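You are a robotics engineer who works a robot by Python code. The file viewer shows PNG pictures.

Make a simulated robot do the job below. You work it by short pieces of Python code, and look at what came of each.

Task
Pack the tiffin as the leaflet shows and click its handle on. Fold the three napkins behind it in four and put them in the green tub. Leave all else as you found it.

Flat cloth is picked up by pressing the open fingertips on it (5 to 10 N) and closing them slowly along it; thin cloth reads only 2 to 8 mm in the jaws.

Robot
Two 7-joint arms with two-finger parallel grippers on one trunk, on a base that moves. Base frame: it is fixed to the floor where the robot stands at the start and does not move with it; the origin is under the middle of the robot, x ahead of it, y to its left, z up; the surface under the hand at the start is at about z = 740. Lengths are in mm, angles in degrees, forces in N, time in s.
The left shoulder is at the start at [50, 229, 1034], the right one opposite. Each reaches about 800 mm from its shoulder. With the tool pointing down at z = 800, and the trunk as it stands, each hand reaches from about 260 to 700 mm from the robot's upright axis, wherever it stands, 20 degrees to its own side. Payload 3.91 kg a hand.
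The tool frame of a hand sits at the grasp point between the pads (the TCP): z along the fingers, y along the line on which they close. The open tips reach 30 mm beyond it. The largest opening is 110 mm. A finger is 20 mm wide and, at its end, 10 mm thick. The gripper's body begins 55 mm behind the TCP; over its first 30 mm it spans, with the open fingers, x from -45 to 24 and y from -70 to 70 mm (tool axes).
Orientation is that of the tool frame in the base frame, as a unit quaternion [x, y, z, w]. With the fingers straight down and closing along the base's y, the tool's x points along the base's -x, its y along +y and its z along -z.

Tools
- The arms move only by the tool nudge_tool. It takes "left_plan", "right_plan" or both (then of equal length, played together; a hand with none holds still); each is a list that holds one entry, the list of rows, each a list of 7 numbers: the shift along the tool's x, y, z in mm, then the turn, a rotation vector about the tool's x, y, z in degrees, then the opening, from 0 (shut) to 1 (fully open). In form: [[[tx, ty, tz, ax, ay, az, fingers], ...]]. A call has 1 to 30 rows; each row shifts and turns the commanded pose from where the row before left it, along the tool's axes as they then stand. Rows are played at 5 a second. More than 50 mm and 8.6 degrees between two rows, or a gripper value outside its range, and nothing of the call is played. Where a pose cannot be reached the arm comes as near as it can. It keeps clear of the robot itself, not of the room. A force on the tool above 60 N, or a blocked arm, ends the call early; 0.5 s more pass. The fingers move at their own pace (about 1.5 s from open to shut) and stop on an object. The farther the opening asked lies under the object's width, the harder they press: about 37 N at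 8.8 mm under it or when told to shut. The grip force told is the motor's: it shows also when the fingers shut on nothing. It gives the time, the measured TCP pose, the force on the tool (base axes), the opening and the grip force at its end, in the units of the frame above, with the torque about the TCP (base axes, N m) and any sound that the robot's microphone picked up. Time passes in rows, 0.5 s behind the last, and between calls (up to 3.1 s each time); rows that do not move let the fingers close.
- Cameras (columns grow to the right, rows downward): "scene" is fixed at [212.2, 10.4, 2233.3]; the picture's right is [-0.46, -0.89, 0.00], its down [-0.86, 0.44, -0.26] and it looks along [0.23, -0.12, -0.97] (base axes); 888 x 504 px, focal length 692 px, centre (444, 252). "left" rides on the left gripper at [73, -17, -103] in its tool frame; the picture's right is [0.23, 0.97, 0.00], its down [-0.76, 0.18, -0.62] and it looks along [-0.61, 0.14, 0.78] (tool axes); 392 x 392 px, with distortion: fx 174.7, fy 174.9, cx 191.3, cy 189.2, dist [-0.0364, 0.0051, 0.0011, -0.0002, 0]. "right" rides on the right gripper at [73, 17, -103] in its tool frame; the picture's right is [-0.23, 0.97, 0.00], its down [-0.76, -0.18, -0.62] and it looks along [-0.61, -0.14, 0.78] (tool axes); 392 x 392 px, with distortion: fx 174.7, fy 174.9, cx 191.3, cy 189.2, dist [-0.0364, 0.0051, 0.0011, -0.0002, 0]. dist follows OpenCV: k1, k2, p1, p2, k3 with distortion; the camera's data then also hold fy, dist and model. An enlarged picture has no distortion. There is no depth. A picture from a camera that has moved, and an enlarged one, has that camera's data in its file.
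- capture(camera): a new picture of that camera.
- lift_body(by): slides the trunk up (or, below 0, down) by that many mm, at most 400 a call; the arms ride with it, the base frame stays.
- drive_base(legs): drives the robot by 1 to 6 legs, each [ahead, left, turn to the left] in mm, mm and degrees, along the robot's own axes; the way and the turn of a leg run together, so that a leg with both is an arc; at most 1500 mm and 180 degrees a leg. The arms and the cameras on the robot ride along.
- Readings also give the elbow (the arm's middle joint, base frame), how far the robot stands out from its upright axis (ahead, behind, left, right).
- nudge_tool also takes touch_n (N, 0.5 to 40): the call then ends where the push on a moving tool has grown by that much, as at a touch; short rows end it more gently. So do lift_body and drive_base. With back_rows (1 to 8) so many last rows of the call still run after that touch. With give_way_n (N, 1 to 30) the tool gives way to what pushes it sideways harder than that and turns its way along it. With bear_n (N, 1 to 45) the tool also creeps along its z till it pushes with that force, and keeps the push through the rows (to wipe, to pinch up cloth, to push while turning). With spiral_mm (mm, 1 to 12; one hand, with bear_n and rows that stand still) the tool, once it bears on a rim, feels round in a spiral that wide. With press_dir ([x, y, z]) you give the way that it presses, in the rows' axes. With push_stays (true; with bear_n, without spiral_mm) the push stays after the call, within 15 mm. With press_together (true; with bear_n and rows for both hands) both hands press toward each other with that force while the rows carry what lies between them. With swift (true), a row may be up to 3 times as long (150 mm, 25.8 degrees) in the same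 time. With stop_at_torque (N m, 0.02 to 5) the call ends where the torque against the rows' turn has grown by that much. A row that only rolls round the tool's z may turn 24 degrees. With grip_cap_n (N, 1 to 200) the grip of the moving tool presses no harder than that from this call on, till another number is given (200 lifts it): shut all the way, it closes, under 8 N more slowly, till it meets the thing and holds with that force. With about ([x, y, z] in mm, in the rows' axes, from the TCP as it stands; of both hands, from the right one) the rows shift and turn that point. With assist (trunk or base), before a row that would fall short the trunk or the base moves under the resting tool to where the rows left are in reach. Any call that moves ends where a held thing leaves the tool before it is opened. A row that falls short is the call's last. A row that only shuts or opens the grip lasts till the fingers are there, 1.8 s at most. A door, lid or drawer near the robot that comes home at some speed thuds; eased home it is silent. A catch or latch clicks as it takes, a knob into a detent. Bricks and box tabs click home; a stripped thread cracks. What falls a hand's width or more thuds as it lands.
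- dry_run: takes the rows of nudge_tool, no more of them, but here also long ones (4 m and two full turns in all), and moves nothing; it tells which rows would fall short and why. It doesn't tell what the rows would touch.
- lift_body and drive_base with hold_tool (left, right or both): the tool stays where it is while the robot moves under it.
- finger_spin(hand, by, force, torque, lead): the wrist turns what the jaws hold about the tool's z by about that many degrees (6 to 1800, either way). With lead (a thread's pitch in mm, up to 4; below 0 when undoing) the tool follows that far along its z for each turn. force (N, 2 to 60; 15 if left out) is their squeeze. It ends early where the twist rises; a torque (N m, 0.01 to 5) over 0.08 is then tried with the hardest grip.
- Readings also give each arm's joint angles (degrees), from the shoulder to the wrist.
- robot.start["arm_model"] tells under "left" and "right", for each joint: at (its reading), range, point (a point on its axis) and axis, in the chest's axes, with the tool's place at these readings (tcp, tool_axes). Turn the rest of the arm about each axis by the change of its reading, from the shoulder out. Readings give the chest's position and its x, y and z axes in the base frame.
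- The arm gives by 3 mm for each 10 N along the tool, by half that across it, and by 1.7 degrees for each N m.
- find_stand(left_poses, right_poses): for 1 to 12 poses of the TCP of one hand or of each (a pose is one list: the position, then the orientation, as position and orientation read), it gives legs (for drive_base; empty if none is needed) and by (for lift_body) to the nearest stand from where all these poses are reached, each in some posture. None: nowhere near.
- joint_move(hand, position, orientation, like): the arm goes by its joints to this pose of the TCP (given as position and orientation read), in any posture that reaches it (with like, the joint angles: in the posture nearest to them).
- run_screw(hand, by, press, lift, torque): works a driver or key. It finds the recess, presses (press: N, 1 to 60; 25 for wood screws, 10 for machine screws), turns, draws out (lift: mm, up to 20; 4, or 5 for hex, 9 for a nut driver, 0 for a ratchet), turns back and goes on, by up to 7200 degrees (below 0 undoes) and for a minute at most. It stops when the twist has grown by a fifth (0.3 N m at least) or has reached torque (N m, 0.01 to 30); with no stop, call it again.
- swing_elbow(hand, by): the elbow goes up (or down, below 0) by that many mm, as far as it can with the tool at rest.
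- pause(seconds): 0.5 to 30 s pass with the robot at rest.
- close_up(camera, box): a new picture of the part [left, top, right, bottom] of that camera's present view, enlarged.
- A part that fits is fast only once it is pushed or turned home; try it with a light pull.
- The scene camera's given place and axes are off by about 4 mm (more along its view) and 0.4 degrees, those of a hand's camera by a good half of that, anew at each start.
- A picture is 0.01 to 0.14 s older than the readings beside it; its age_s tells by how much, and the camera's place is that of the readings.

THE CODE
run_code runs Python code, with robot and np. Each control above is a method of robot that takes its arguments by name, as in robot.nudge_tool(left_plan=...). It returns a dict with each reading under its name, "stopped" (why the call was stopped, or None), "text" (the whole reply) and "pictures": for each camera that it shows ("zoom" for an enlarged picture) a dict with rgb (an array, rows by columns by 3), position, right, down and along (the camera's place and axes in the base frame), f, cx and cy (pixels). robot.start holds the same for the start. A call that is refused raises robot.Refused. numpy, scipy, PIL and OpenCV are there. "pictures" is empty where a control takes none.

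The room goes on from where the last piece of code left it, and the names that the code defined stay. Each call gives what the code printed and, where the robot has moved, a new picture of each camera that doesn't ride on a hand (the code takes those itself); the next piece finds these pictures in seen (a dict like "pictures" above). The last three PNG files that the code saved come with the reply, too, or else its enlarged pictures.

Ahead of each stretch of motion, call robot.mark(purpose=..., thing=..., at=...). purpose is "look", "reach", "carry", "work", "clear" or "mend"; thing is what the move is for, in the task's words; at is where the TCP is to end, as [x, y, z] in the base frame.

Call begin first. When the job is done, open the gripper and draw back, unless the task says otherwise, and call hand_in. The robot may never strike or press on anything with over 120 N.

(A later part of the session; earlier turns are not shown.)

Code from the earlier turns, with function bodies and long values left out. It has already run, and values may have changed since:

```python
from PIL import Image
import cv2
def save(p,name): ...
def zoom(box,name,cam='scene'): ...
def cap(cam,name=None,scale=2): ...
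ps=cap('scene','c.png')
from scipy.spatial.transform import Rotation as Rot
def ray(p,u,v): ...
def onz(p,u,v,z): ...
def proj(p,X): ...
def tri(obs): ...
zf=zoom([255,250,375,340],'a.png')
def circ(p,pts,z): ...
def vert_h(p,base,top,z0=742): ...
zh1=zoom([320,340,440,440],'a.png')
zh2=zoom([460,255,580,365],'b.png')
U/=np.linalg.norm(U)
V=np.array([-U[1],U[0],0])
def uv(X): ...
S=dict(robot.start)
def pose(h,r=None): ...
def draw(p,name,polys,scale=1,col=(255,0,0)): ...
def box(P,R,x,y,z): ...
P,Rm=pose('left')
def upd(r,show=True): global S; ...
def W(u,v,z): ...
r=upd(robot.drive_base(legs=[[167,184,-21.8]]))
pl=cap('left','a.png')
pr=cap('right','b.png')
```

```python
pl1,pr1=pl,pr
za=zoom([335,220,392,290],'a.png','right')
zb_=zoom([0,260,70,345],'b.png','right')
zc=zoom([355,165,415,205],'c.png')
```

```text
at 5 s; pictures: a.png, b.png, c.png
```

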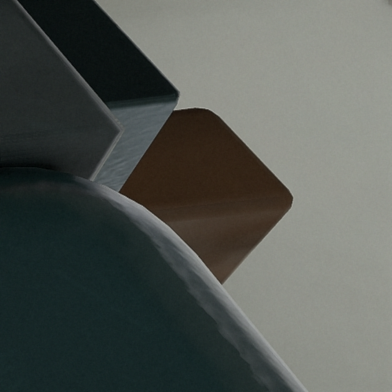

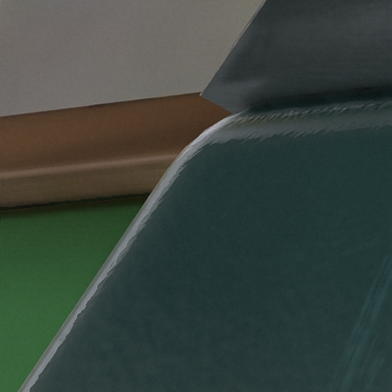

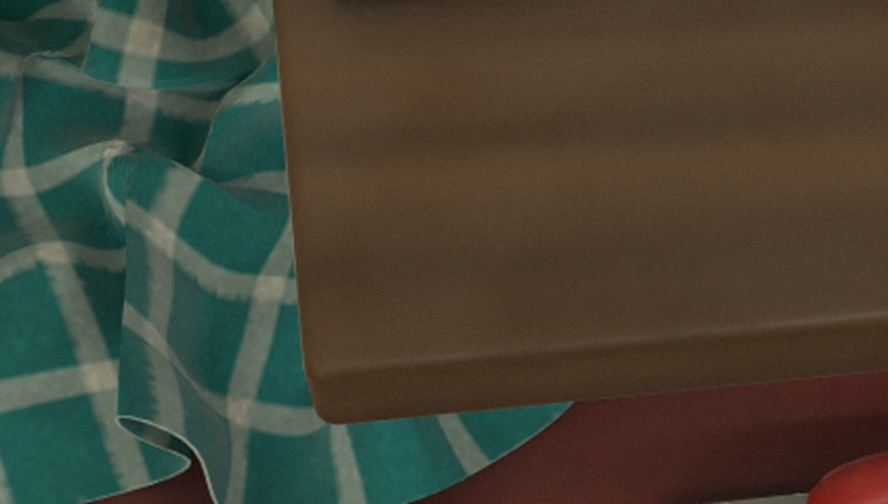

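```python
X,e=tri([(za,294,202),(zc,304,376)]); print('top corner',uv(X),e)
X,e=tri([(za,205,105),(zc,318,424)]); print('bot corner',uv(X),e)
r1=zoom([215,50,290,125],'a.png','right')
r2=zoom([305,25,392,112],'b.png','right')
l1=zoom([165,78,255,168],'c.png','left')
```

```text
top corner [ 615.9  168.9 1096.4] [3.8, 3.8]
bot corner [ 616.7  169.4 1073.7] [3.4, 3.4]
at 5 s; pictures: a.png, b.png, c.png
```

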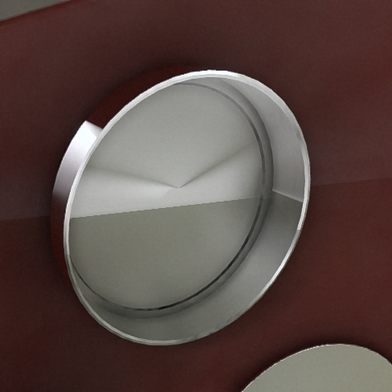

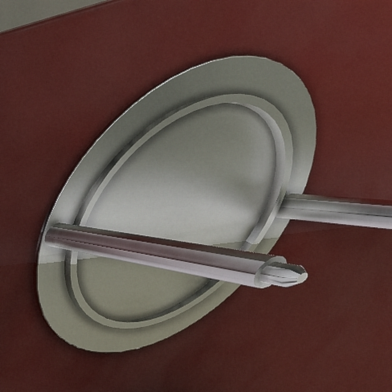

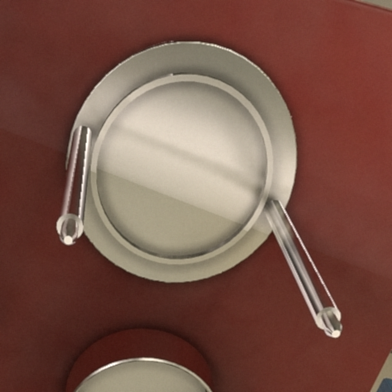

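```python
print('postR tip r+l',tri([(r2,306,275),(l1,68,240)]))
print('postR tip r+s',tri([(r2,306,275),(zf,547,187)]))
print('postR tip l+s',tri([(l1,68,240),(zf,547,187)]))
print('postL tip l+s',tri([(l1,335,335),(zf,222,181)]))
for z in (740,744,748):
  print(z,'base r',circ(r2,[(250,55),(316,130),(37,270),(95,352),(130,113),(260,250)],z))
  print(z,'base l',circ(l1,[(188,41),(297,155),(178,282),(103,75),(264,73),(105,255)],z))
def edge_circle(p,c,z,r,mode='out',n=72,w=3.0,ang=None,score=None):
    # refine circle on plane z by strongest radial gradient within +-w mm
    im=p['rgb'].astype(np.float32); g=im.mean(2) if score is None else score(im)
    from scipy.ndimage import map_coordinates,gaussian_filter
    g=gaussian_filter(g,0.8); pts=[]
    A=np.radians(ang) if ang is not None else np.linspace(0,2*np.pi,n,endpoint=False)
    for a in A:
        rr=np.arange(r-w,r+w,0.1); X=np.c_[c[0]+rr*np.cos(a),c[1]+rr*np.sin(a),np.full(len(rr),z)]
        q=proj(p,X)
        if q.min()<1 or q[:,0].max()>g.shape[1]-2 or q[:,1].max()>g.shape[0]-2: continue
        s=map_coordinates(g,[q[:,1],q[:,0]],order=1); d=np.gradient(s)
        k=np.argmin(d) if mode=='out' else (np.argmax(d) if mode=='in' else np.argmax(s))
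        pts.append(X[k,:2])
    P=np.array(pts); keep=np.ones(len(P),bool)
    for it in range(6):
        A_=np.c_[2*P[keep],np.ones(keep.sum())]; s=np.linalg.lstsq(A_,(P[keep]**2).sum(1),rcond=None)[0]
        cc=s[:2]; R=np.sqrt(s[2]+cc@cc); e=np.linalg.norm(P-cc,axis=1)-R
        keep=np.abs(e)<max(0.4,1.8*np.std(e[keep]))
    return cc,round(float(R),2),round(float(np.std(e[keep])),2),int(keep.sum())
l2=zoom([70,50,150,130],'a.png','left')
for z in (778,782,786,790):
    c,_,_=circ(r1,[(205,70),(309,170),(160,345),(64,235)],z)
    print(z,'tinB r',edge_circle(r1,c,z,50))
zB=zoom([380,260,450,325],'b.png')
zC=zoom([270,200,340,260],'c.png')
```

```text
postR tip r+l (array([567.5,  61.4, 897.4]), [0.4, 0.4])
postR tip r+s (array([578. ,  69.7, 884.7]), [1.9, 1.9])
postR tip l+s (array([567.5,  65.3, 911.1]), [5.4, 5.4])
postL tip l+s (array([643.7, 173.1, 858.1]), [1.0, 1.0])
740 base r (array([595.7, 112.1]), np.float64(63.2), array([ 1.3,  2. ,  0.3,  1.6, -2.2, -3.2]))
740 base l (array([594.4, 112.7]), np.float64(64.3), array([-0.4,  0.3,  0.2,  0.6, -0.3, -0.4]))
744 base r (array([593.7, 109.8]), np.float64(62.6), array([ 1.3,  2. ,  0.3,  1.6, -2.2, -3.1]))
744 base l (array([593.3, 112.5]), np.float64(63.7), array([-0.4,  0.3,  0.2,  0.6, -0.3, -0.4]))
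748 base r (array([591.8, 107.5]), np.float64(62.1), array([ 1.3,  2. ,  0.3,  1.6, -2.2, -3.1]))
748 base l (array([592.1, 112.3]), np.float64(63.1), array([-0.4,  0.3,  0.2,  0.6, -0.3, -0.4]))
778 tinB r (array([503.5, -81.7]), 51.02, 0.16, 61)
782 tinB r (array([502.3, -82.3]), 50.52, 0.17, 63)
786 tinB r (array([501.1, -83. ]), 50.02, 0.17, 63)
790 tinB r (array([499.9, -83.6]), 49.54, 0.17, 63)
at 5 s; pictures: a.png, b.png, c.png
```

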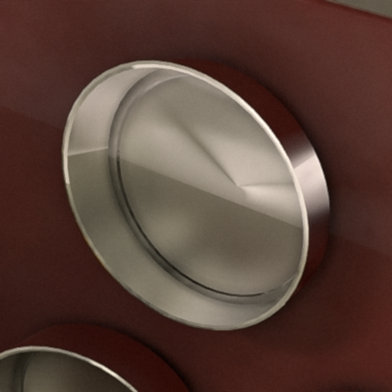

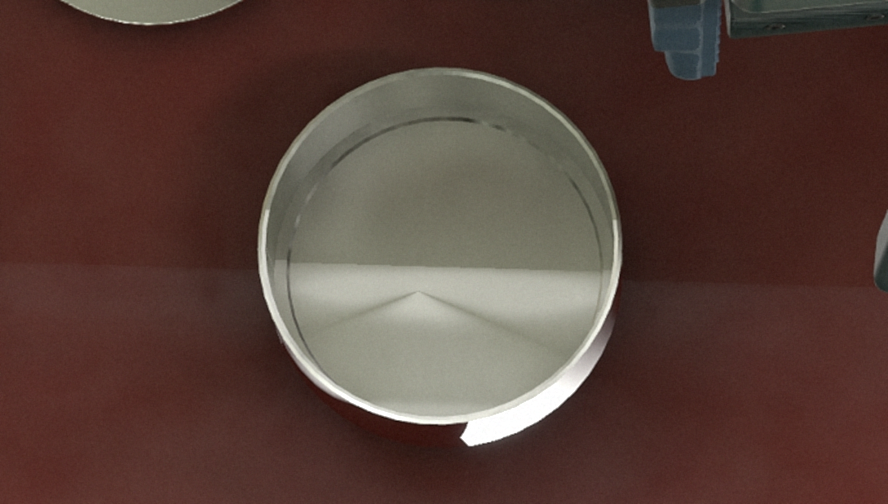

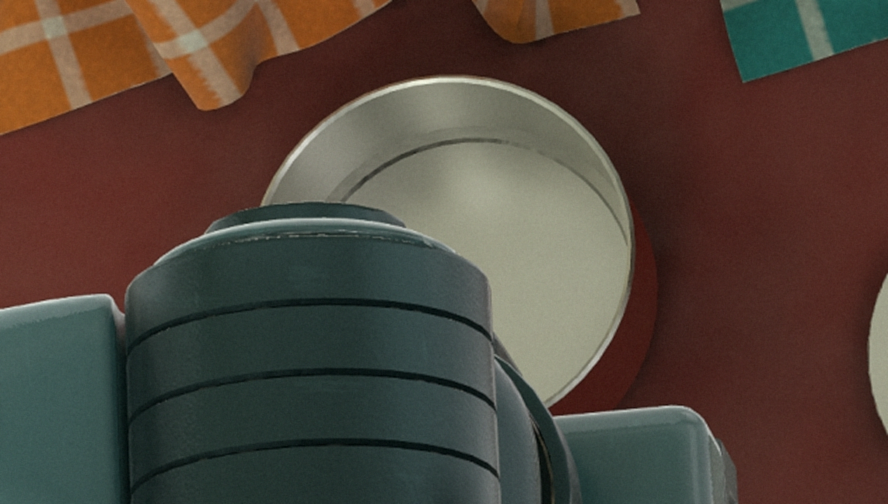

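```python
for z in (778,782,786,790):
    c,_,_=circ(l2,[(135,61),(310,240),(220,330),(62,160)],z)
    print(z,'tinB l',edge_circle(l2,c,z,50))
c,_,_=circ(zB,[(440,68),(622,245),(440,424),(258,250)],784); print('tinB s',edge_circle(zB,c,784,50))
print('frame l',edge_circle(l1,[593.5,112.5],744,63.7))
print('frame r',edge_circle(r2,[593.5,111],743,63.7,w=4))
print('frame s',edge_circle(zf,[603.9,119.8],744,63.7))
R0=np.diag([-1.,1,-1])
def ori(yaw,tilt=0,roll=0):
    # yaw about base z; tilt>0 points the fingers towards the heading 'yaw'; roll>0 points them to the left of it
    return Rot.from_euler('z',yaw,degrees=True).as_matrix()@Rot.from_euler('x',roll,degrees=True).as_matrix()@Rot.from_euler('y',-tilt,degrees=True).as_matrix()@R0
GRIP={'left':1.0,'right':1.0}
def dense(h,wps,rnd=30,start=None):
    P,R=start if start is not None else pose(h); g=GRIP[h]
    K=[(P,R,g)]
    for w in wps:
        w=list(w)+[None]*(3-len(w))
        K.append((np.array(w[0],float) if w[0] is not None else K[-1][0], w[1] if w[1] is not None else K[-1][1], w[2] if w[2] is not None else K[-1][2]))
    return K
def seglen(a,b):
    return max(np.linalg.norm(b[0]-a[0]), np.degrees(Rot.from_matrix(a[1].T@b[1]).magnitude())*5.6, 1e-3)
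def lerp(a,b,t):
    return (a[0]+(b[0]-a[0])*t, a[1]@Rot.from_rotvec(Rot.from_matrix(a[1].T@b[1]).as_rotvec()*t).as_matrix(), a[2]+(b[2]-a[2])*t)
def sampler(K,L,rnd):
    cum=np.r_[0,np.cumsum(L)]
    def lin(s):
        i=min(max(np.searchsorted(cum,s,side='right')-1,0),len(L)-1); return lerp(K[i],K[i+1],np.clip((s-cum[i])/L[i],0,1))
    def f(s):
        for i in range(1,len(L)):
            rr=min(rnd,L[i-1]/2,L[i]/2)
            if rr>0.01 and abs(s-cum[i])<rr:
                t=(s-cum[i]+rr)/(2*rr); a=lin(cum[i]-rr); b=lin(cum[i]+rr)
                return lerp(lerp(a,K[i],t),lerp(K[i],b,t),t)
        return lin(s)
    return f,cum[-1]
def profile(T,v,v0,v1):
    n=1
    while True:
        st=np.array([min(v,v0+v*0.4*i,v1+v*0.3*(n-1-i)) for i in range(n)])
        if st.sum()>=T: return np.cumsum(st)*T/st.sum()
        n+=1
def torows(K0,Q):
    rows=[];P,R=K0[0],K0[1]
    for p,r,g in Q:
        rows.append([*(R.T@(p-P)),*np.degrees(Rot.from_matrix(R.T@r).as_rotvec()),float(np.clip(g,0,1))]); P,R=p,r
    return [[float(x) for x in r] for r in rows]
def plan(left=None,right=None,v=44,rnd=30,v0=None,v1=None,hold=0):
    Ks={h:dense(h,w) for h,w in(('left',left),('right',right)) if w is not None}
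    Ls={h:np.array([seglen(K[i],K[i+1]) for i in range(len(K)-1)]) for h,K in Ks.items()}
    if len(Ks)==2 and len(left)==len(right):
        m=np.maximum(Ls['left'],Ls['right']); Ls={h:m for h in Ks}
    T=max(L.sum() for L in Ls.values())
    ss=profile(T,v,v0 or v*0.45,v1 or v*0.3)/T
    out={}
    for h,K in Ks.items():
        f,Th=sampler(K,Ls[h],rnd); Q=[f(s*Th) for s in ss]; Q+= [Q[-1]]*hold
        out[h+'_plan']=[torows(K[0],Q)]
    return out
def go(left=None,right=None,v=44,rnd=30,v0=None,v1=None,hold=0,dry=False,show=True,**kw):
    pl_=plan(left,right,v,rnd,v0,v1,hold); n=len(list(pl_.values())[0][0])
    if dry:
        r=robot.dry_run(**pl_); print(n,'rows;',r['text']); return r
    for i in range(0,n,30):
        part={k:[x[0][i:i+30]] for k,x in pl_.items()}
        r=robot.nudge_tool(**part,**kw)
        for k,x in part.items(): GRIP[k[:-5]]=x[0][-1][6]
        upd(r,show and (i+30>=n or r['stopped'] is not None))
        if r['stopped']: break
    return r
def grip(h,g,n=1,**kw):
    hs=['left','right'] if h=='both' else [h]
    r=robot.nudge_tool(**{x+'_plan':[[[0,0,0,0,0,0,g]]*n] for x in hs},**kw)
    for x in hs: GRIP[x]=g
    return upd(r)
YT=21.3
go(right=[([501,-83,900],ori(YT)),([501,-83,795],)],dry=True)
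go(right=[([501,-83,980],ori(YT)),([594,112,980],),([594,112,779],)],dry=True)
```

```text
778 tinB l (array([502.1, -83.1]), 50.81, 0.16, 69)
782 tinB l (array([501.7, -81.3]), 50.31, 0.16, 69)
786 tinB l (array([501.4, -79.6]), 49.8, 0.15, 68)
790 tinB l (array([501.1, -77.8]), 49.29, 0.15, 68)
tinB s (array([512. , -73.2]), 50.17, 0.07, 50)
frame l (array([593.4, 112.4]), 63.66, 0.14, 59)
frame r (array([594.6, 110.9]), 64.04, 0.15, 66)
frame s (array([604.2, 120.1]), 63.83, 0.14, 70)
10 rows; every row is in reach
17 rows; right hand would fall short: row 8, 9, 10, 11, 12 (row 8: the arm would meet the other arm; short by 14.0 mm and 0.0 degrees; another posture of the arm reaches the last pose; with assist the robot looks for a place from which the rows are in reach)
at 5 s; pictures: scene
```

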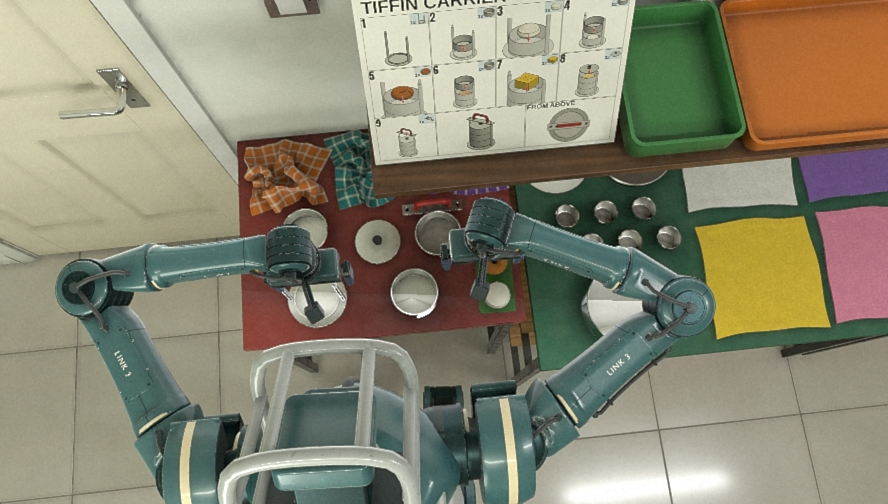

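```python
SOFF=np.array([-10.2,-8.4,0])
def fix(p):
    q=dict(p); q['position']=np.array(p['position'])+SOFF; return q
robot.mark(purpose='reach',thing='first tin',at=[502,-82,793])
r=go(left=[(W(520,560,980),ori(-30))],right=[([502,-82,850],ori(YT))])
print(S['right_joint angles'],S['left_joint angles'],S['right_orientation'])
pr=cap('right','a.png'); pl=cap('left','b.png')
```

```text
stopped: None | t 7.5
left [692.1 325.6 980.3] uv [520.7 560.2 980.3] F [0.1, 0.2, -0.3] gap 109.9 gf 0.0 elb [ 274.9  734.5 1174.1]
right [502.8 -81.1 849.8] uv [496.8 112.3 849.8] F [0.1, -0.1, 0.3] gap 109.9 gf 0.0 elb [ 444.7 -170.5 1129. ]
left joints allow a turn about the tool's z of: [20.0, -320.0] right joints allow a turn about the tool's z of: [340.0, -30.0]
[79.8, 33.0, -106.0, 112.8, -107.0, 74.0, -139.5] [85.0, 75.1, -86.4, 114.4, -91.6, 89.2, -149.1] [-0.184, 0.983, -0.002, 0.001]
at 8 s; pictures: scene, a.png, b.png
```

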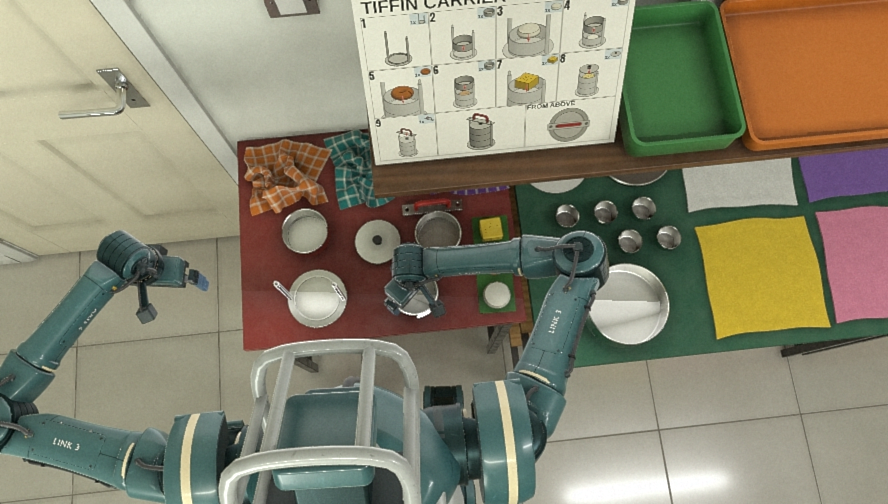

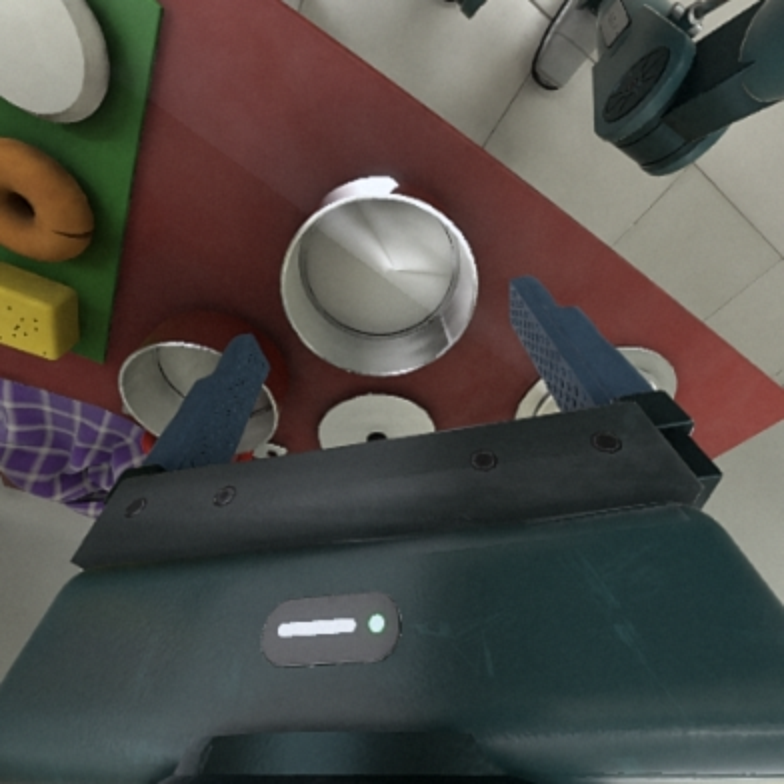

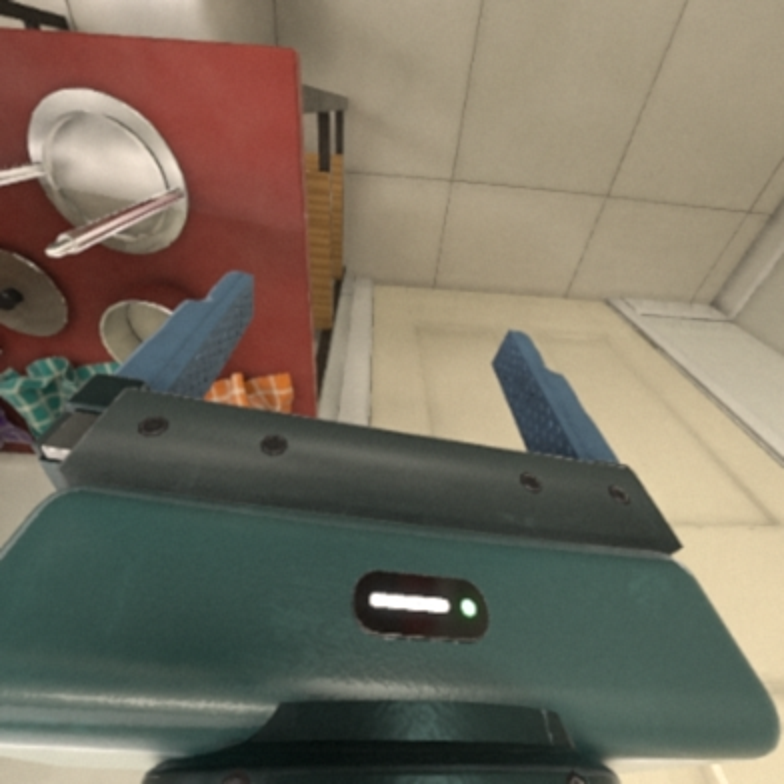

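```python
pr2=pr; pl2=pl
rz=zoom([110,70,275,215],'a.png','right')
for z in (780,782,784,786): print(z,edge_circle(rz,[502,-82],z,50.2,w=4))
P,R=pose('right')
def circle3(c,r,z,n=48): a=np.linspace(0,2*np.pi,n); return np.c_[c[0]+r*np.cos(a),c[1]+r*np.sin(a),np.full(n,z)]
def fingers(P,R,gap):
    o=[]
    for s in(1,-1):
        o.append([P+R@np.array(c) for c in [(-10,s*gap/2,-20),(-10,s*gap/2,30),(10,s*gap/2,30),(10,s*gap/2,-20)]])
    return o
draw(rz,'a.png',fingers(P,R,109.9),scale=2)
go(right=[([502,-82,793],),([502,-82,970],),([594,112,970],),([594,112,779],)],dry=True)
```

```text
780 (array([503.2, -82.3]), 49.48, 1.6, 56)
782 (array([504.3, -82.5]), 50.25, 1.77, 64)
784 (array([506. , -82.6]), 50.47, 0.96, 53)
786 (array([506.7, -82.9]), 49.93, 0.21, 48)
17 rows; every row is in reach
at 8 s; pictures: scene, a.png
```

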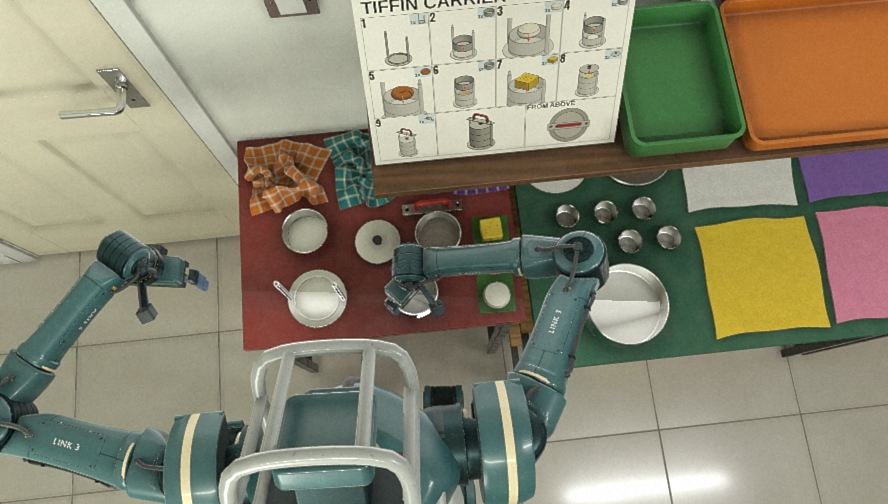

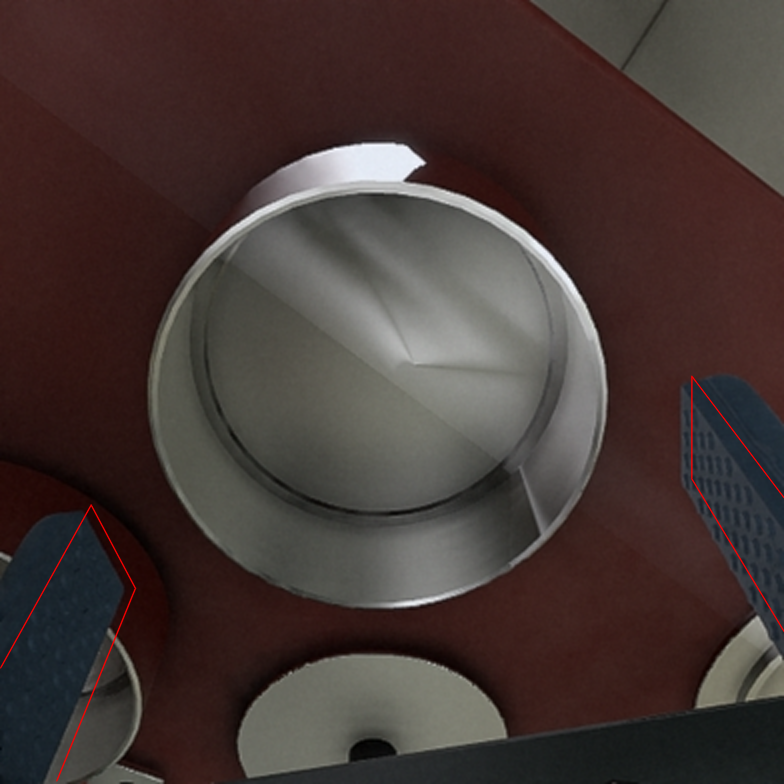

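```python
CAMOFF={'right':(1.7,-0.9,0),'left':(0,0,0)}
def cf(p,h):
    q=dict(p); a,b,c=CAMOFF[h]; q['position']=np.array(p['position'])+a*np.array(p['right'])+b*np.array(p['down'])+c*np.array(p['along']); return q
def hz(h,box,name=None,scale=2):
    p=cf(robot.close_up(camera=h,box=box)['pictures']['zoom'],h)
    if name: draw(p,name,[],scale)
    return p
def hc(h,name=None):
    return cf(cap(h,name),h)
r=go(right=[([505.6,-81.3,830],ori(YT)),([505.6,-81.3,795],)],v=20)
r=grip('right',0.8,grip_cap_n=25)
rz=hz('right',[80,70,310,260],'a.png')
P,R=pose('right')
for z in (783,785,787): print(z,edge_circle(rz,P[:2],z,50.2,w=3,ang=np.r_[150:260:3]),P)
```

```text
stopped: None | t 8.8
left [692.2 325.5 980.4] uv [520.9 560.2 980.4] F [0.1, 0.2, -0.4] gap 109.9 gf 0.0 elb [ 274.9  734.5 1174.1]
right [505.  -81.9 794.6] uv [499.1 112.3 794.6] F [-0.2, 0.3, 0.6] gap 109.9 gf 0.0 elb [ 443.3 -159.1 1100. ]
right joints allow a turn about the tool's z of: [350.0, -30.0]
stopped: None | t 9.8
left [692.1 325.6 980.4] uv [520.7 560.2 980.4] F [-0.1, 0.1, -0.4] gap 109.9 gf 0.1 elb [ 274.9  734.5 1174.1]
right [505.  -81.8 794.7] uv [499.1 112.4 794.7] F [-0.5, 0.3, 0.3] gap 99.1 gf 21.5 elb [ 443.3 -159.1 1100. ]
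right joints allow a turn about the tool's z of: [350.0, -30.0]
783 (array([509.2, -80.9]), 51.27, 0.1, 31) [505.  -81.8 794.7]
785 (array([508.3, -81. ]), 50.69, 0.07, 34) [505.  -81.8 794.7]
787 (array([506.9, -81.2]), 49.75, 0.06, 34) [505.  -81.8 794.7]
at 10 s; pictures: scene, a.png
```

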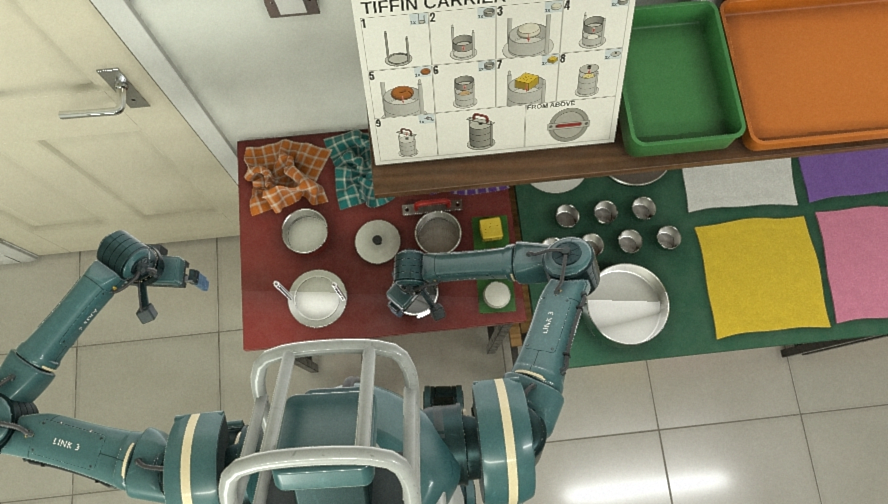

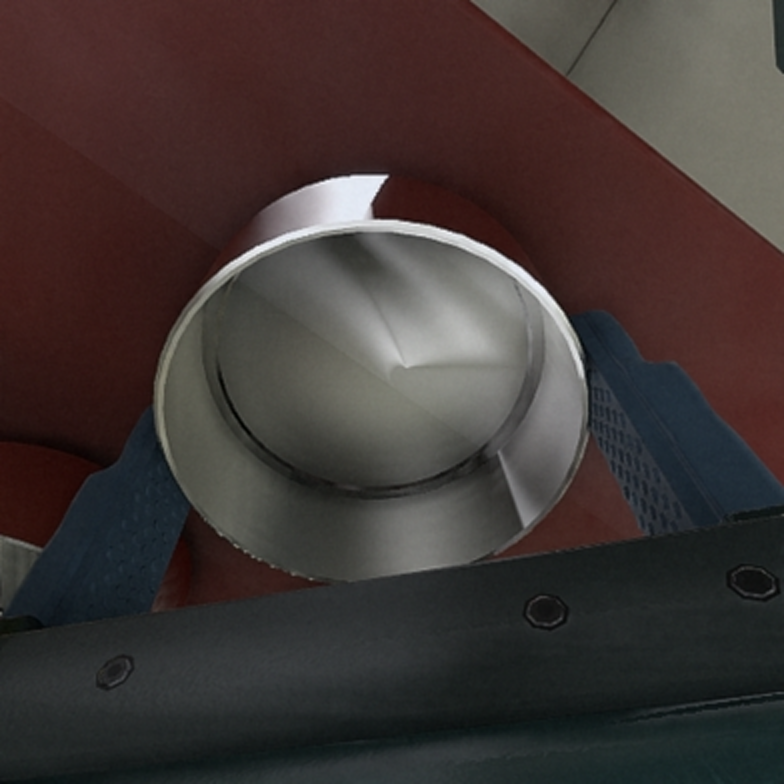

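```python
robot.mark(purpose='carry',thing='first tin',at=[593,111,800])
r=go(right=[([505,-81.8,870],ori(YT)),([535,-20,975],),([593,111,975],),([593,111,965],)],rnd=40)
rz=hz('right',[90,70,300,260],'a.png')
P,R=pose('right')
for z in (7,8,9,10): print(z,edge_circle(rz,P[:2]+[2,1],P[2]-z,50.,w=3,ang=np.r_[130:280:3]),P)
lz=hz('left',[0,20,140,160],'b.png')
pl=hc('left','c.png')
```

```text
stopped: stopped in row 6 (right hand): the held thing left the tool; the commanded pose is now the measured one | t 11.3
left [692.3 326.  979.6] uv [520.8 560.7 979.6] F [0.0, 0.3, -0.2] gap 109.9 gf 0.1 elb [ 274.9  734.4 1177.1]
right [543.5   0.4 971.4] uv [504.1 203.1 971.4] F [0.1, 0.2, 0.1] gap 88.3 gf 0.1 elb [ 480.3  -95.9 1189. ]
right joints allow a turn about the tool's z of: [300.0, -30.0] heard: thud stopped in row 6 (right hand): the held thing left the tool; the commanded pose is now the measured one
7 (array([541.,   2.]), 48.46, 0.51, 29) [543.5   0.4 971.4]
8 (array([540.9,   1.8]), 47.89, 0.8, 32) [543.5   0.4 971.4]
9 (array([539.9,   0.9]), 47.03, 0.45, 28) [543.5   0.4 971.4]
10 (array([542.3,   1.5]), 48.59, 0.97, 37) [543.5   0.4 971.4]
at 12 s; pictures: scene, a.png, b.png, c.png
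```

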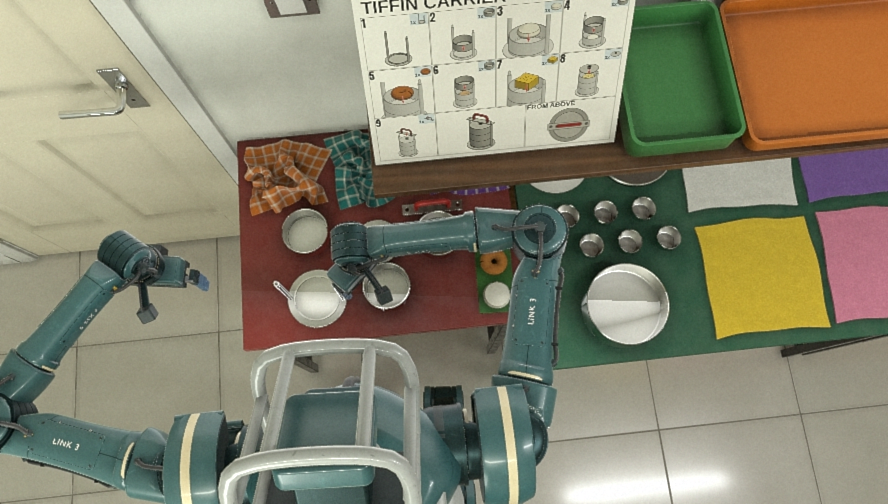

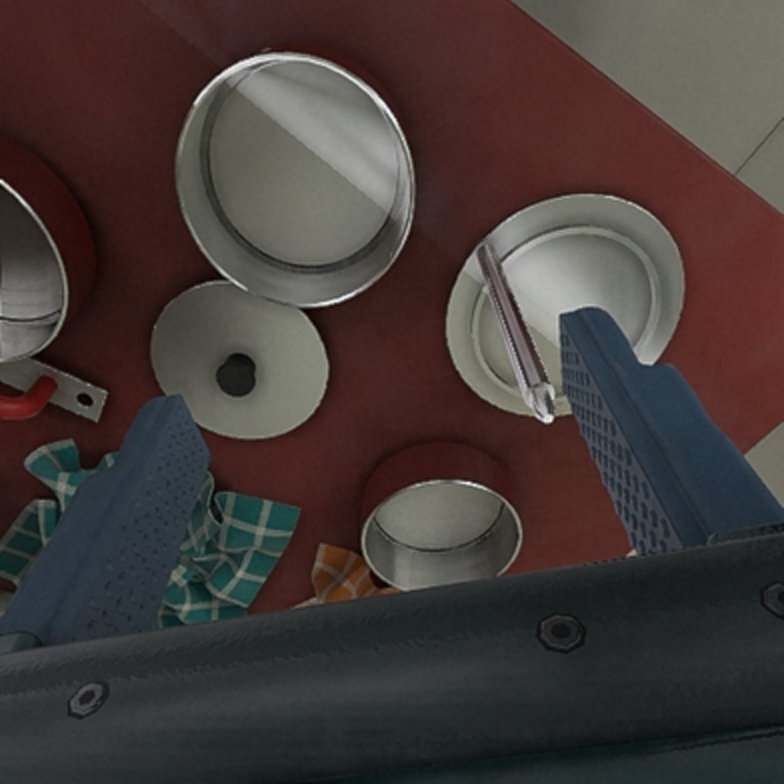

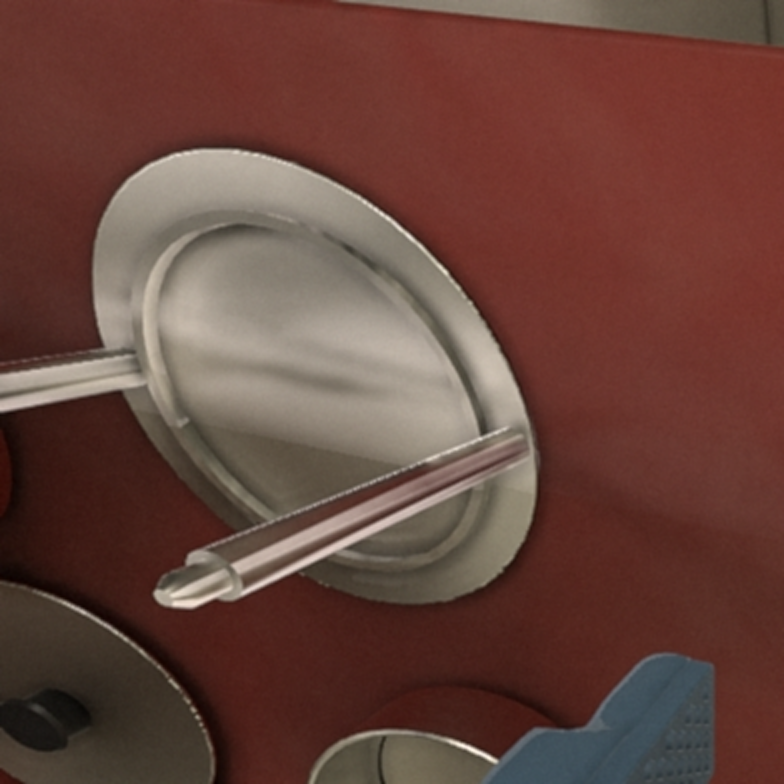

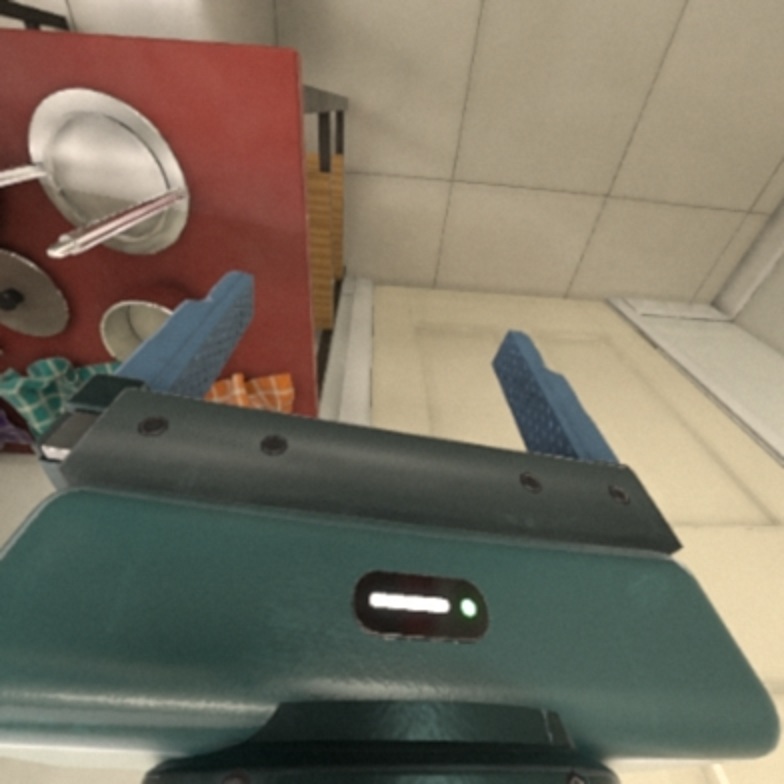

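```python
rz3=rz
print('tin',[ (z,edge_circle(rz3,circ(rz3,[(146,25),(207,95),(150,153),(88,85)],z)[0],z,50,w=3)) for z in (784,786,788)])
print('lid',circ(rz3,[(75,175),(110,140),(164,185),(125,220)],747))
print('frame',circ(rz3,[(223,165),(295,97),(342,140),(255,205)],744), edge_circle(rz3,[594,111],744,64,w=5))
z=zoom([265,190,465,340],'a.png')
Y2=48
def pinch(c,yaw,z,side=1,r=49.2): 
    a=np.radians(yaw+90); return np.array([c[0]+side*r*np.cos(a),c[1]+side*r*np.sin(a),z])
for Y2 in (45,50,55):
  go(right=[(pinch([540,-25],Y2,850),ori(Y2)),(pinch([540,-25],Y2,786),),(pinch([540,-25],Y2,960),),(pinch([594,111],Y2,960),),(pinch([594,111],Y2,790),)],dry=True,rnd=2)
```

```text
tin [(784, (array([543.8, -34.1]), 50.59, 0.2, 51)), (786, (array([543.3, -33.9]), 50.22, 0.21, 52)), (788, (array([542.8, -33.8]), 49.89, 0.2, 51))]
lid (array([651.2, -63.1]), np.float64(50.7), array([-0.2,  0.2, -0.2,  0.2]))
frame (array([596.7, 111.3]), np.float64(63.6), array([ 0.3, -0.3,  0.3, -0.3])) (array([596.8, 111.1]), 63.84, 0.2, 49)
18 rows; every row is in reach
19 rows; every row is in reach
19 rows; every row is in reach
at 12 s; pictures: scene, a.png
```

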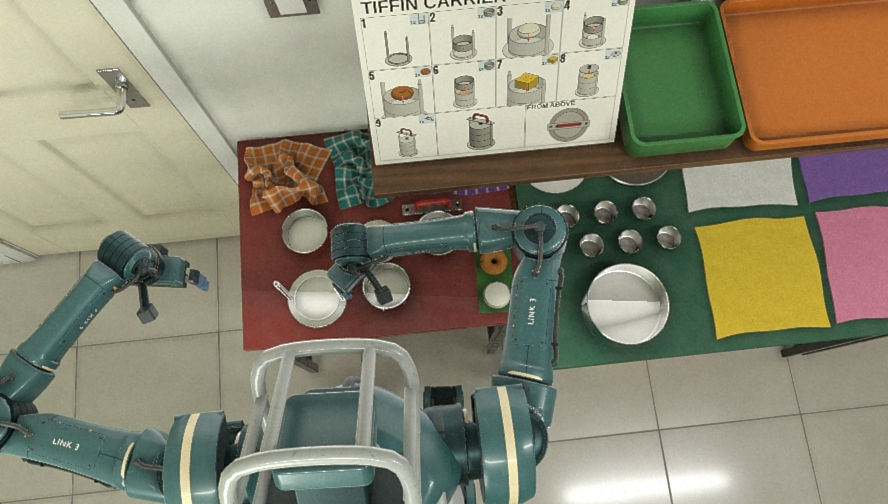

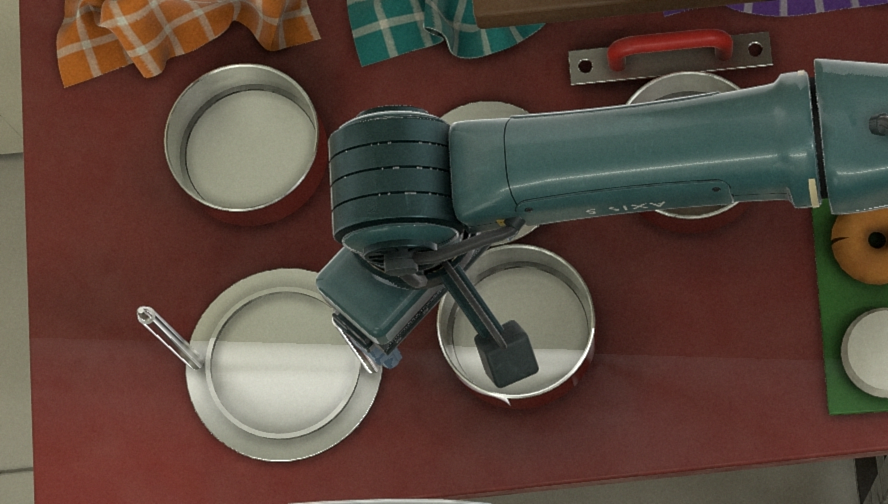

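```python
Y2=48
T=pinch([543.3,-33.9],Y2,787)
robot.mark(purpose='mend',thing='first tin',at=T.tolist())
r=go(right=[(T+[0,0,70],ori(Y2),0.27),(T,)],rnd=25,v=40,v1=8,show=False)
r=grip('right',0.0,grip_cap_n=200)
rz=hz('right',[30,70,250,290],'a.png')
P,R=pose('right')
for z in (784,786,788): print(z,edge_circle(rz,[543.3,-33.9],z,50.,w=3,ang=np.r_[170:330:3]),P)
```

```text
stopped: None | t 14.4
left [692.1 325.5 979.6] uv [520.8 560.1 979.6] F [0.2, 0.4, -0.2] gap 109.9 gf 0.0 elb [ 274.8  734.5 1175.8]
right [506.4  -1.2 786.3] uv [470.3 187.7 786.3] F [0.0, -0.2, 0.3] gap 3.5 gf 37.2 elb [ 468.  -89. 1094.]
right joints allow a turn about the tool's z of: [360.0, -20.0]
784 (array([544.6, -32.8]), 50.5, 0.15, 43) [506.4  -1.2 786.3]
786 (array([542.6, -33. ]), 49.46, 0.13, 37) [506.4  -1.2 786.3]
788 (array([541.2, -32.6]), 49.23, 0.18, 35) [506.4  -1.2 786.3]
at 14 s; pictures: scene, a.png
```

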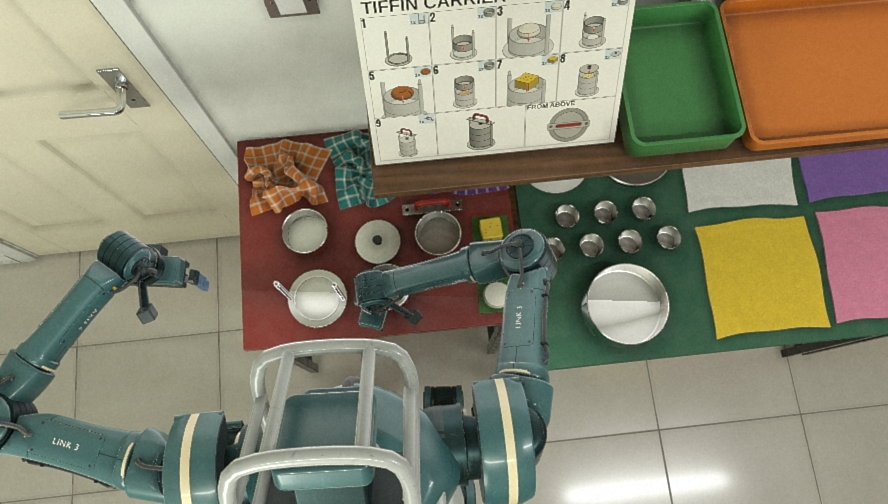

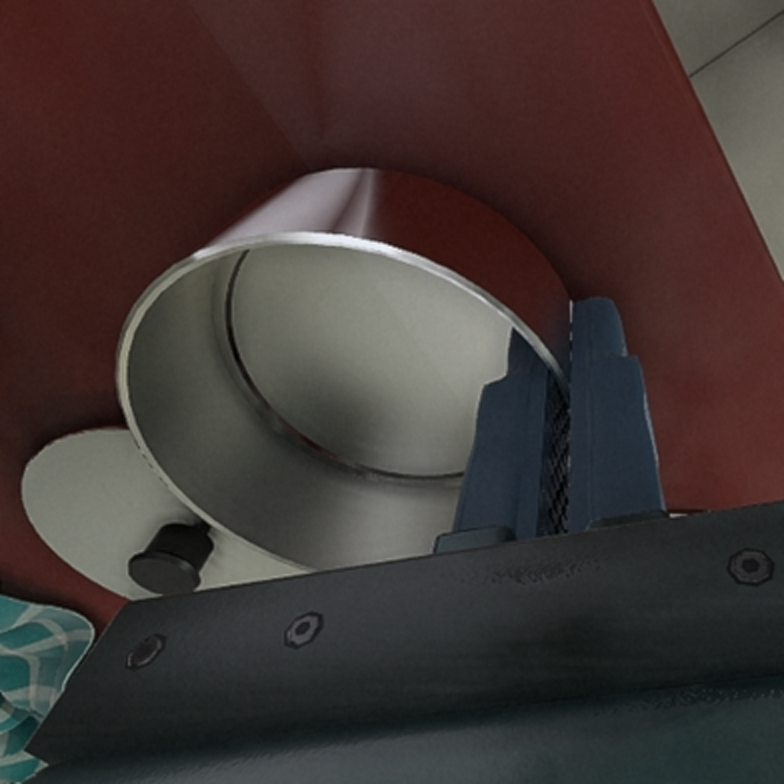

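```python
from scipy.optimize import least_squares
from scipy.ndimage import map_coordinates,gaussian_filter
def rim3d(p,C,N,r=50.,w=2.5,mask=None,fitN=True,iters=2,mode='out'):
    # fit a 3D circle (known radius) to the outer bright->dark edge
    g=gaussian_filter(p['rgb'].astype(np.float32).mean(2),0.8)
    C=np.array(C,float);N=np.array(N,float)/np.linalg.norm(N)
    for it in range(iters):
        e1=np.cross([0,1,0],N);e1/=np.linalg.norm(e1);e2=np.cross(N,e1); rays=[]
        for a in np.radians(np.arange(0,360,3)):
            d=np.cos(a)*e1+np.sin(a)*e2
            if mask is not None and not mask(C+r*d): continue
            rr=np.arange(r-w,r+w,0.1);X=C+rr[:,None]*d;q=proj(p,X)
            if q.min()<1 or q[:,0].max()>g.shape[1]-2 or q[:,1].max()>g.shape[0]-2: continue
            s=np.gradient(map_coordinates(g,[q[:,1],q[:,0]],order=1));k=np.argmin(s) if mode=='out' else np.argmax(s)
            if abs(s[k])<0.8: continue
            v=X[k]-p['position'];rays.append(v/np.linalg.norm(v))
        D=np.array(rays);o=p['position']
        def res(x):
            n=np.array([x[3],x[4],1.]) if fitN else N; n=n/np.linalg.norm(n);t=((x[:3]-o)@n)/(D@n)
            return np.linalg.norm(o+D*t[:,None]-x[:3],axis=1)-r
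        s=least_squares(res,np.r_[C,N[:2]/N[2]],loss='cauchy',f_scale=0.2);C=s.x[:3]
        if fitN: N=np.r_[s.x[3:],1.];N/=np.linalg.norm(N)
        w=max(1.2,w*0.6)
    return C,np.degrees(N[:2]),round(float(np.median(np.abs(s.fun))),2),len(D)
def inhand(p,h,C0,**k):
    P,R=pose(h)
    m=lambda X:(lambda t: t[0]>-25 and not(t[1]>-14 and t[0]<12))(R.T@(X-P))
    C,N,e,n=rim3d(p,P+R@np.array(C0),[0,0,1],mask=m,**k); return R.T@(C-P),C,N,e,n
print('before',inhand(rz,'right',[0,-49,1]))
robot.mark(purpose='carry',thing='first tin',at=pinch([596,111],Y2,790).tolist())
r=go(right=[(T+[0,0,45],ori(Y2))],v=20,hold=2)
rz=hz('right',[30,70,250,290],'a.png')
print('after',inhand(rz,'right',[0,-49,1]),inhand(rz,'right',[0,-49,1],fitN=False),r['right_wrist_torque'])
```

```text
before (array([ -0.9, -47.9,  -0.3]), array([542.6, -32.5, 786.6]), array([ 0.3, -0.8]), 0.1, 61)
stopped: None | t 15.9
left [692.1 325.5 979.6] uv [520.8 560.1 979.6] F [0.3, 0.4, -0.2] gap 109.9 gf 0.2 elb [ 274.8  734.5 1175.8]
right [507.1  -0.6 832.1] uv [470.7 188.6 832.1] F [0.1, 0.0, -0.7] gap 3.2 gf 36.3 elb [ 472.2  -96.9 1119.2]
right joints allow a turn about the tool's z of: [360.0, -20.0]
after (array([ -0.7, -47.6,  -0.6]), array([542.9, -32. , 832.5]), array([ 0.8, -1.2]), 0.13, 58) (array([ -1.3, -48.9,   1.5]), array([544.2, -32.5, 830.4]), array([0., 0.]), 0.14, 58) [0.02, 0.04, 0.0]
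at 16 s; pictures: scene, a.png
```

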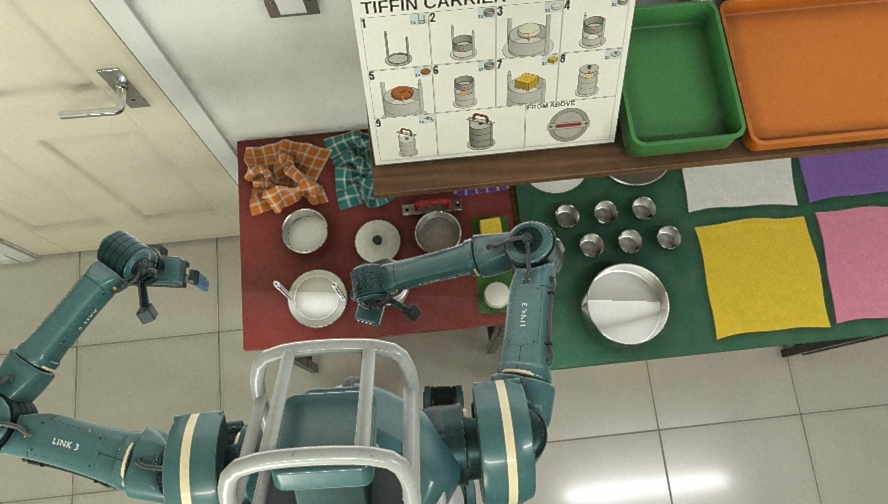

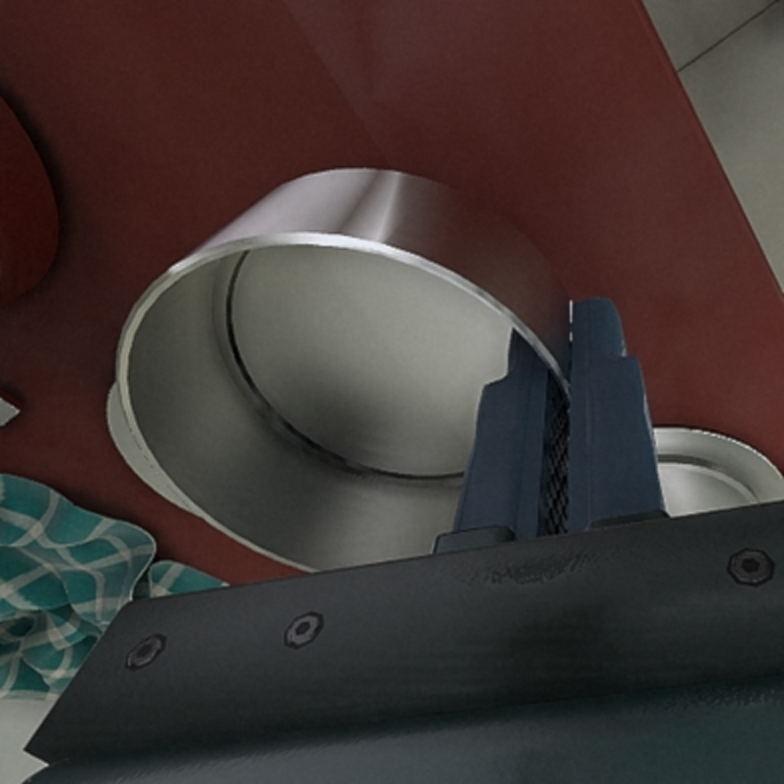

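```python
def tcp_for(c,z,R,off):
    d=R@np.array(off,float); return np.array([c[0]-d[0],c[1]-d[1],z])
OFF=[-1,-48.4,0]
T=tcp_for([596.5,111],955,ori(Y2),OFF)
r=go(right=[([507,-1,965],ori(Y2)),(T+[0,0,10],),(T,)],v=36,rnd=35)
rz=hz('right',[30,70,250,290],'a.png')
print('after',inhand(rz,'right',[0,-49,1]),inhand(rz,'right',[0,-49,1],fitN=False))
lz=hz('left',[0,20,140,160],'b.png')
pr=hc('right','c.png')
```

```text
stopped: None | t 18.6
left [692.1 325.5 979.6] uv [520.8 560.1 979.6] F [0.0, 0.2, -0.3] gap 109.9 gf 0.1 elb [ 274.8  734.5 1175.8]
right [559.4 142.9 954.8] uv [465.7 341.2 954.8] F [0.1, -0.2, -1.0] gap 3.2 gf 36.6 elb [ 483.8   43.6 1176.8]
right joints allow a turn about the tool's z of: [320.0, -20.0]
after (array([ -1.5, -49.5,   2.6]), array([597.2, 110.9, 952.3]), array([-0.7,  0.7]), 0.14, 64) (array([ -1. , -48.6,   1. ]), array([596.2, 111.1, 953.9]), array([0., 0.]), 0.12, 64)
at 19 s; pictures: scene, a.png, b.png, c.png
```

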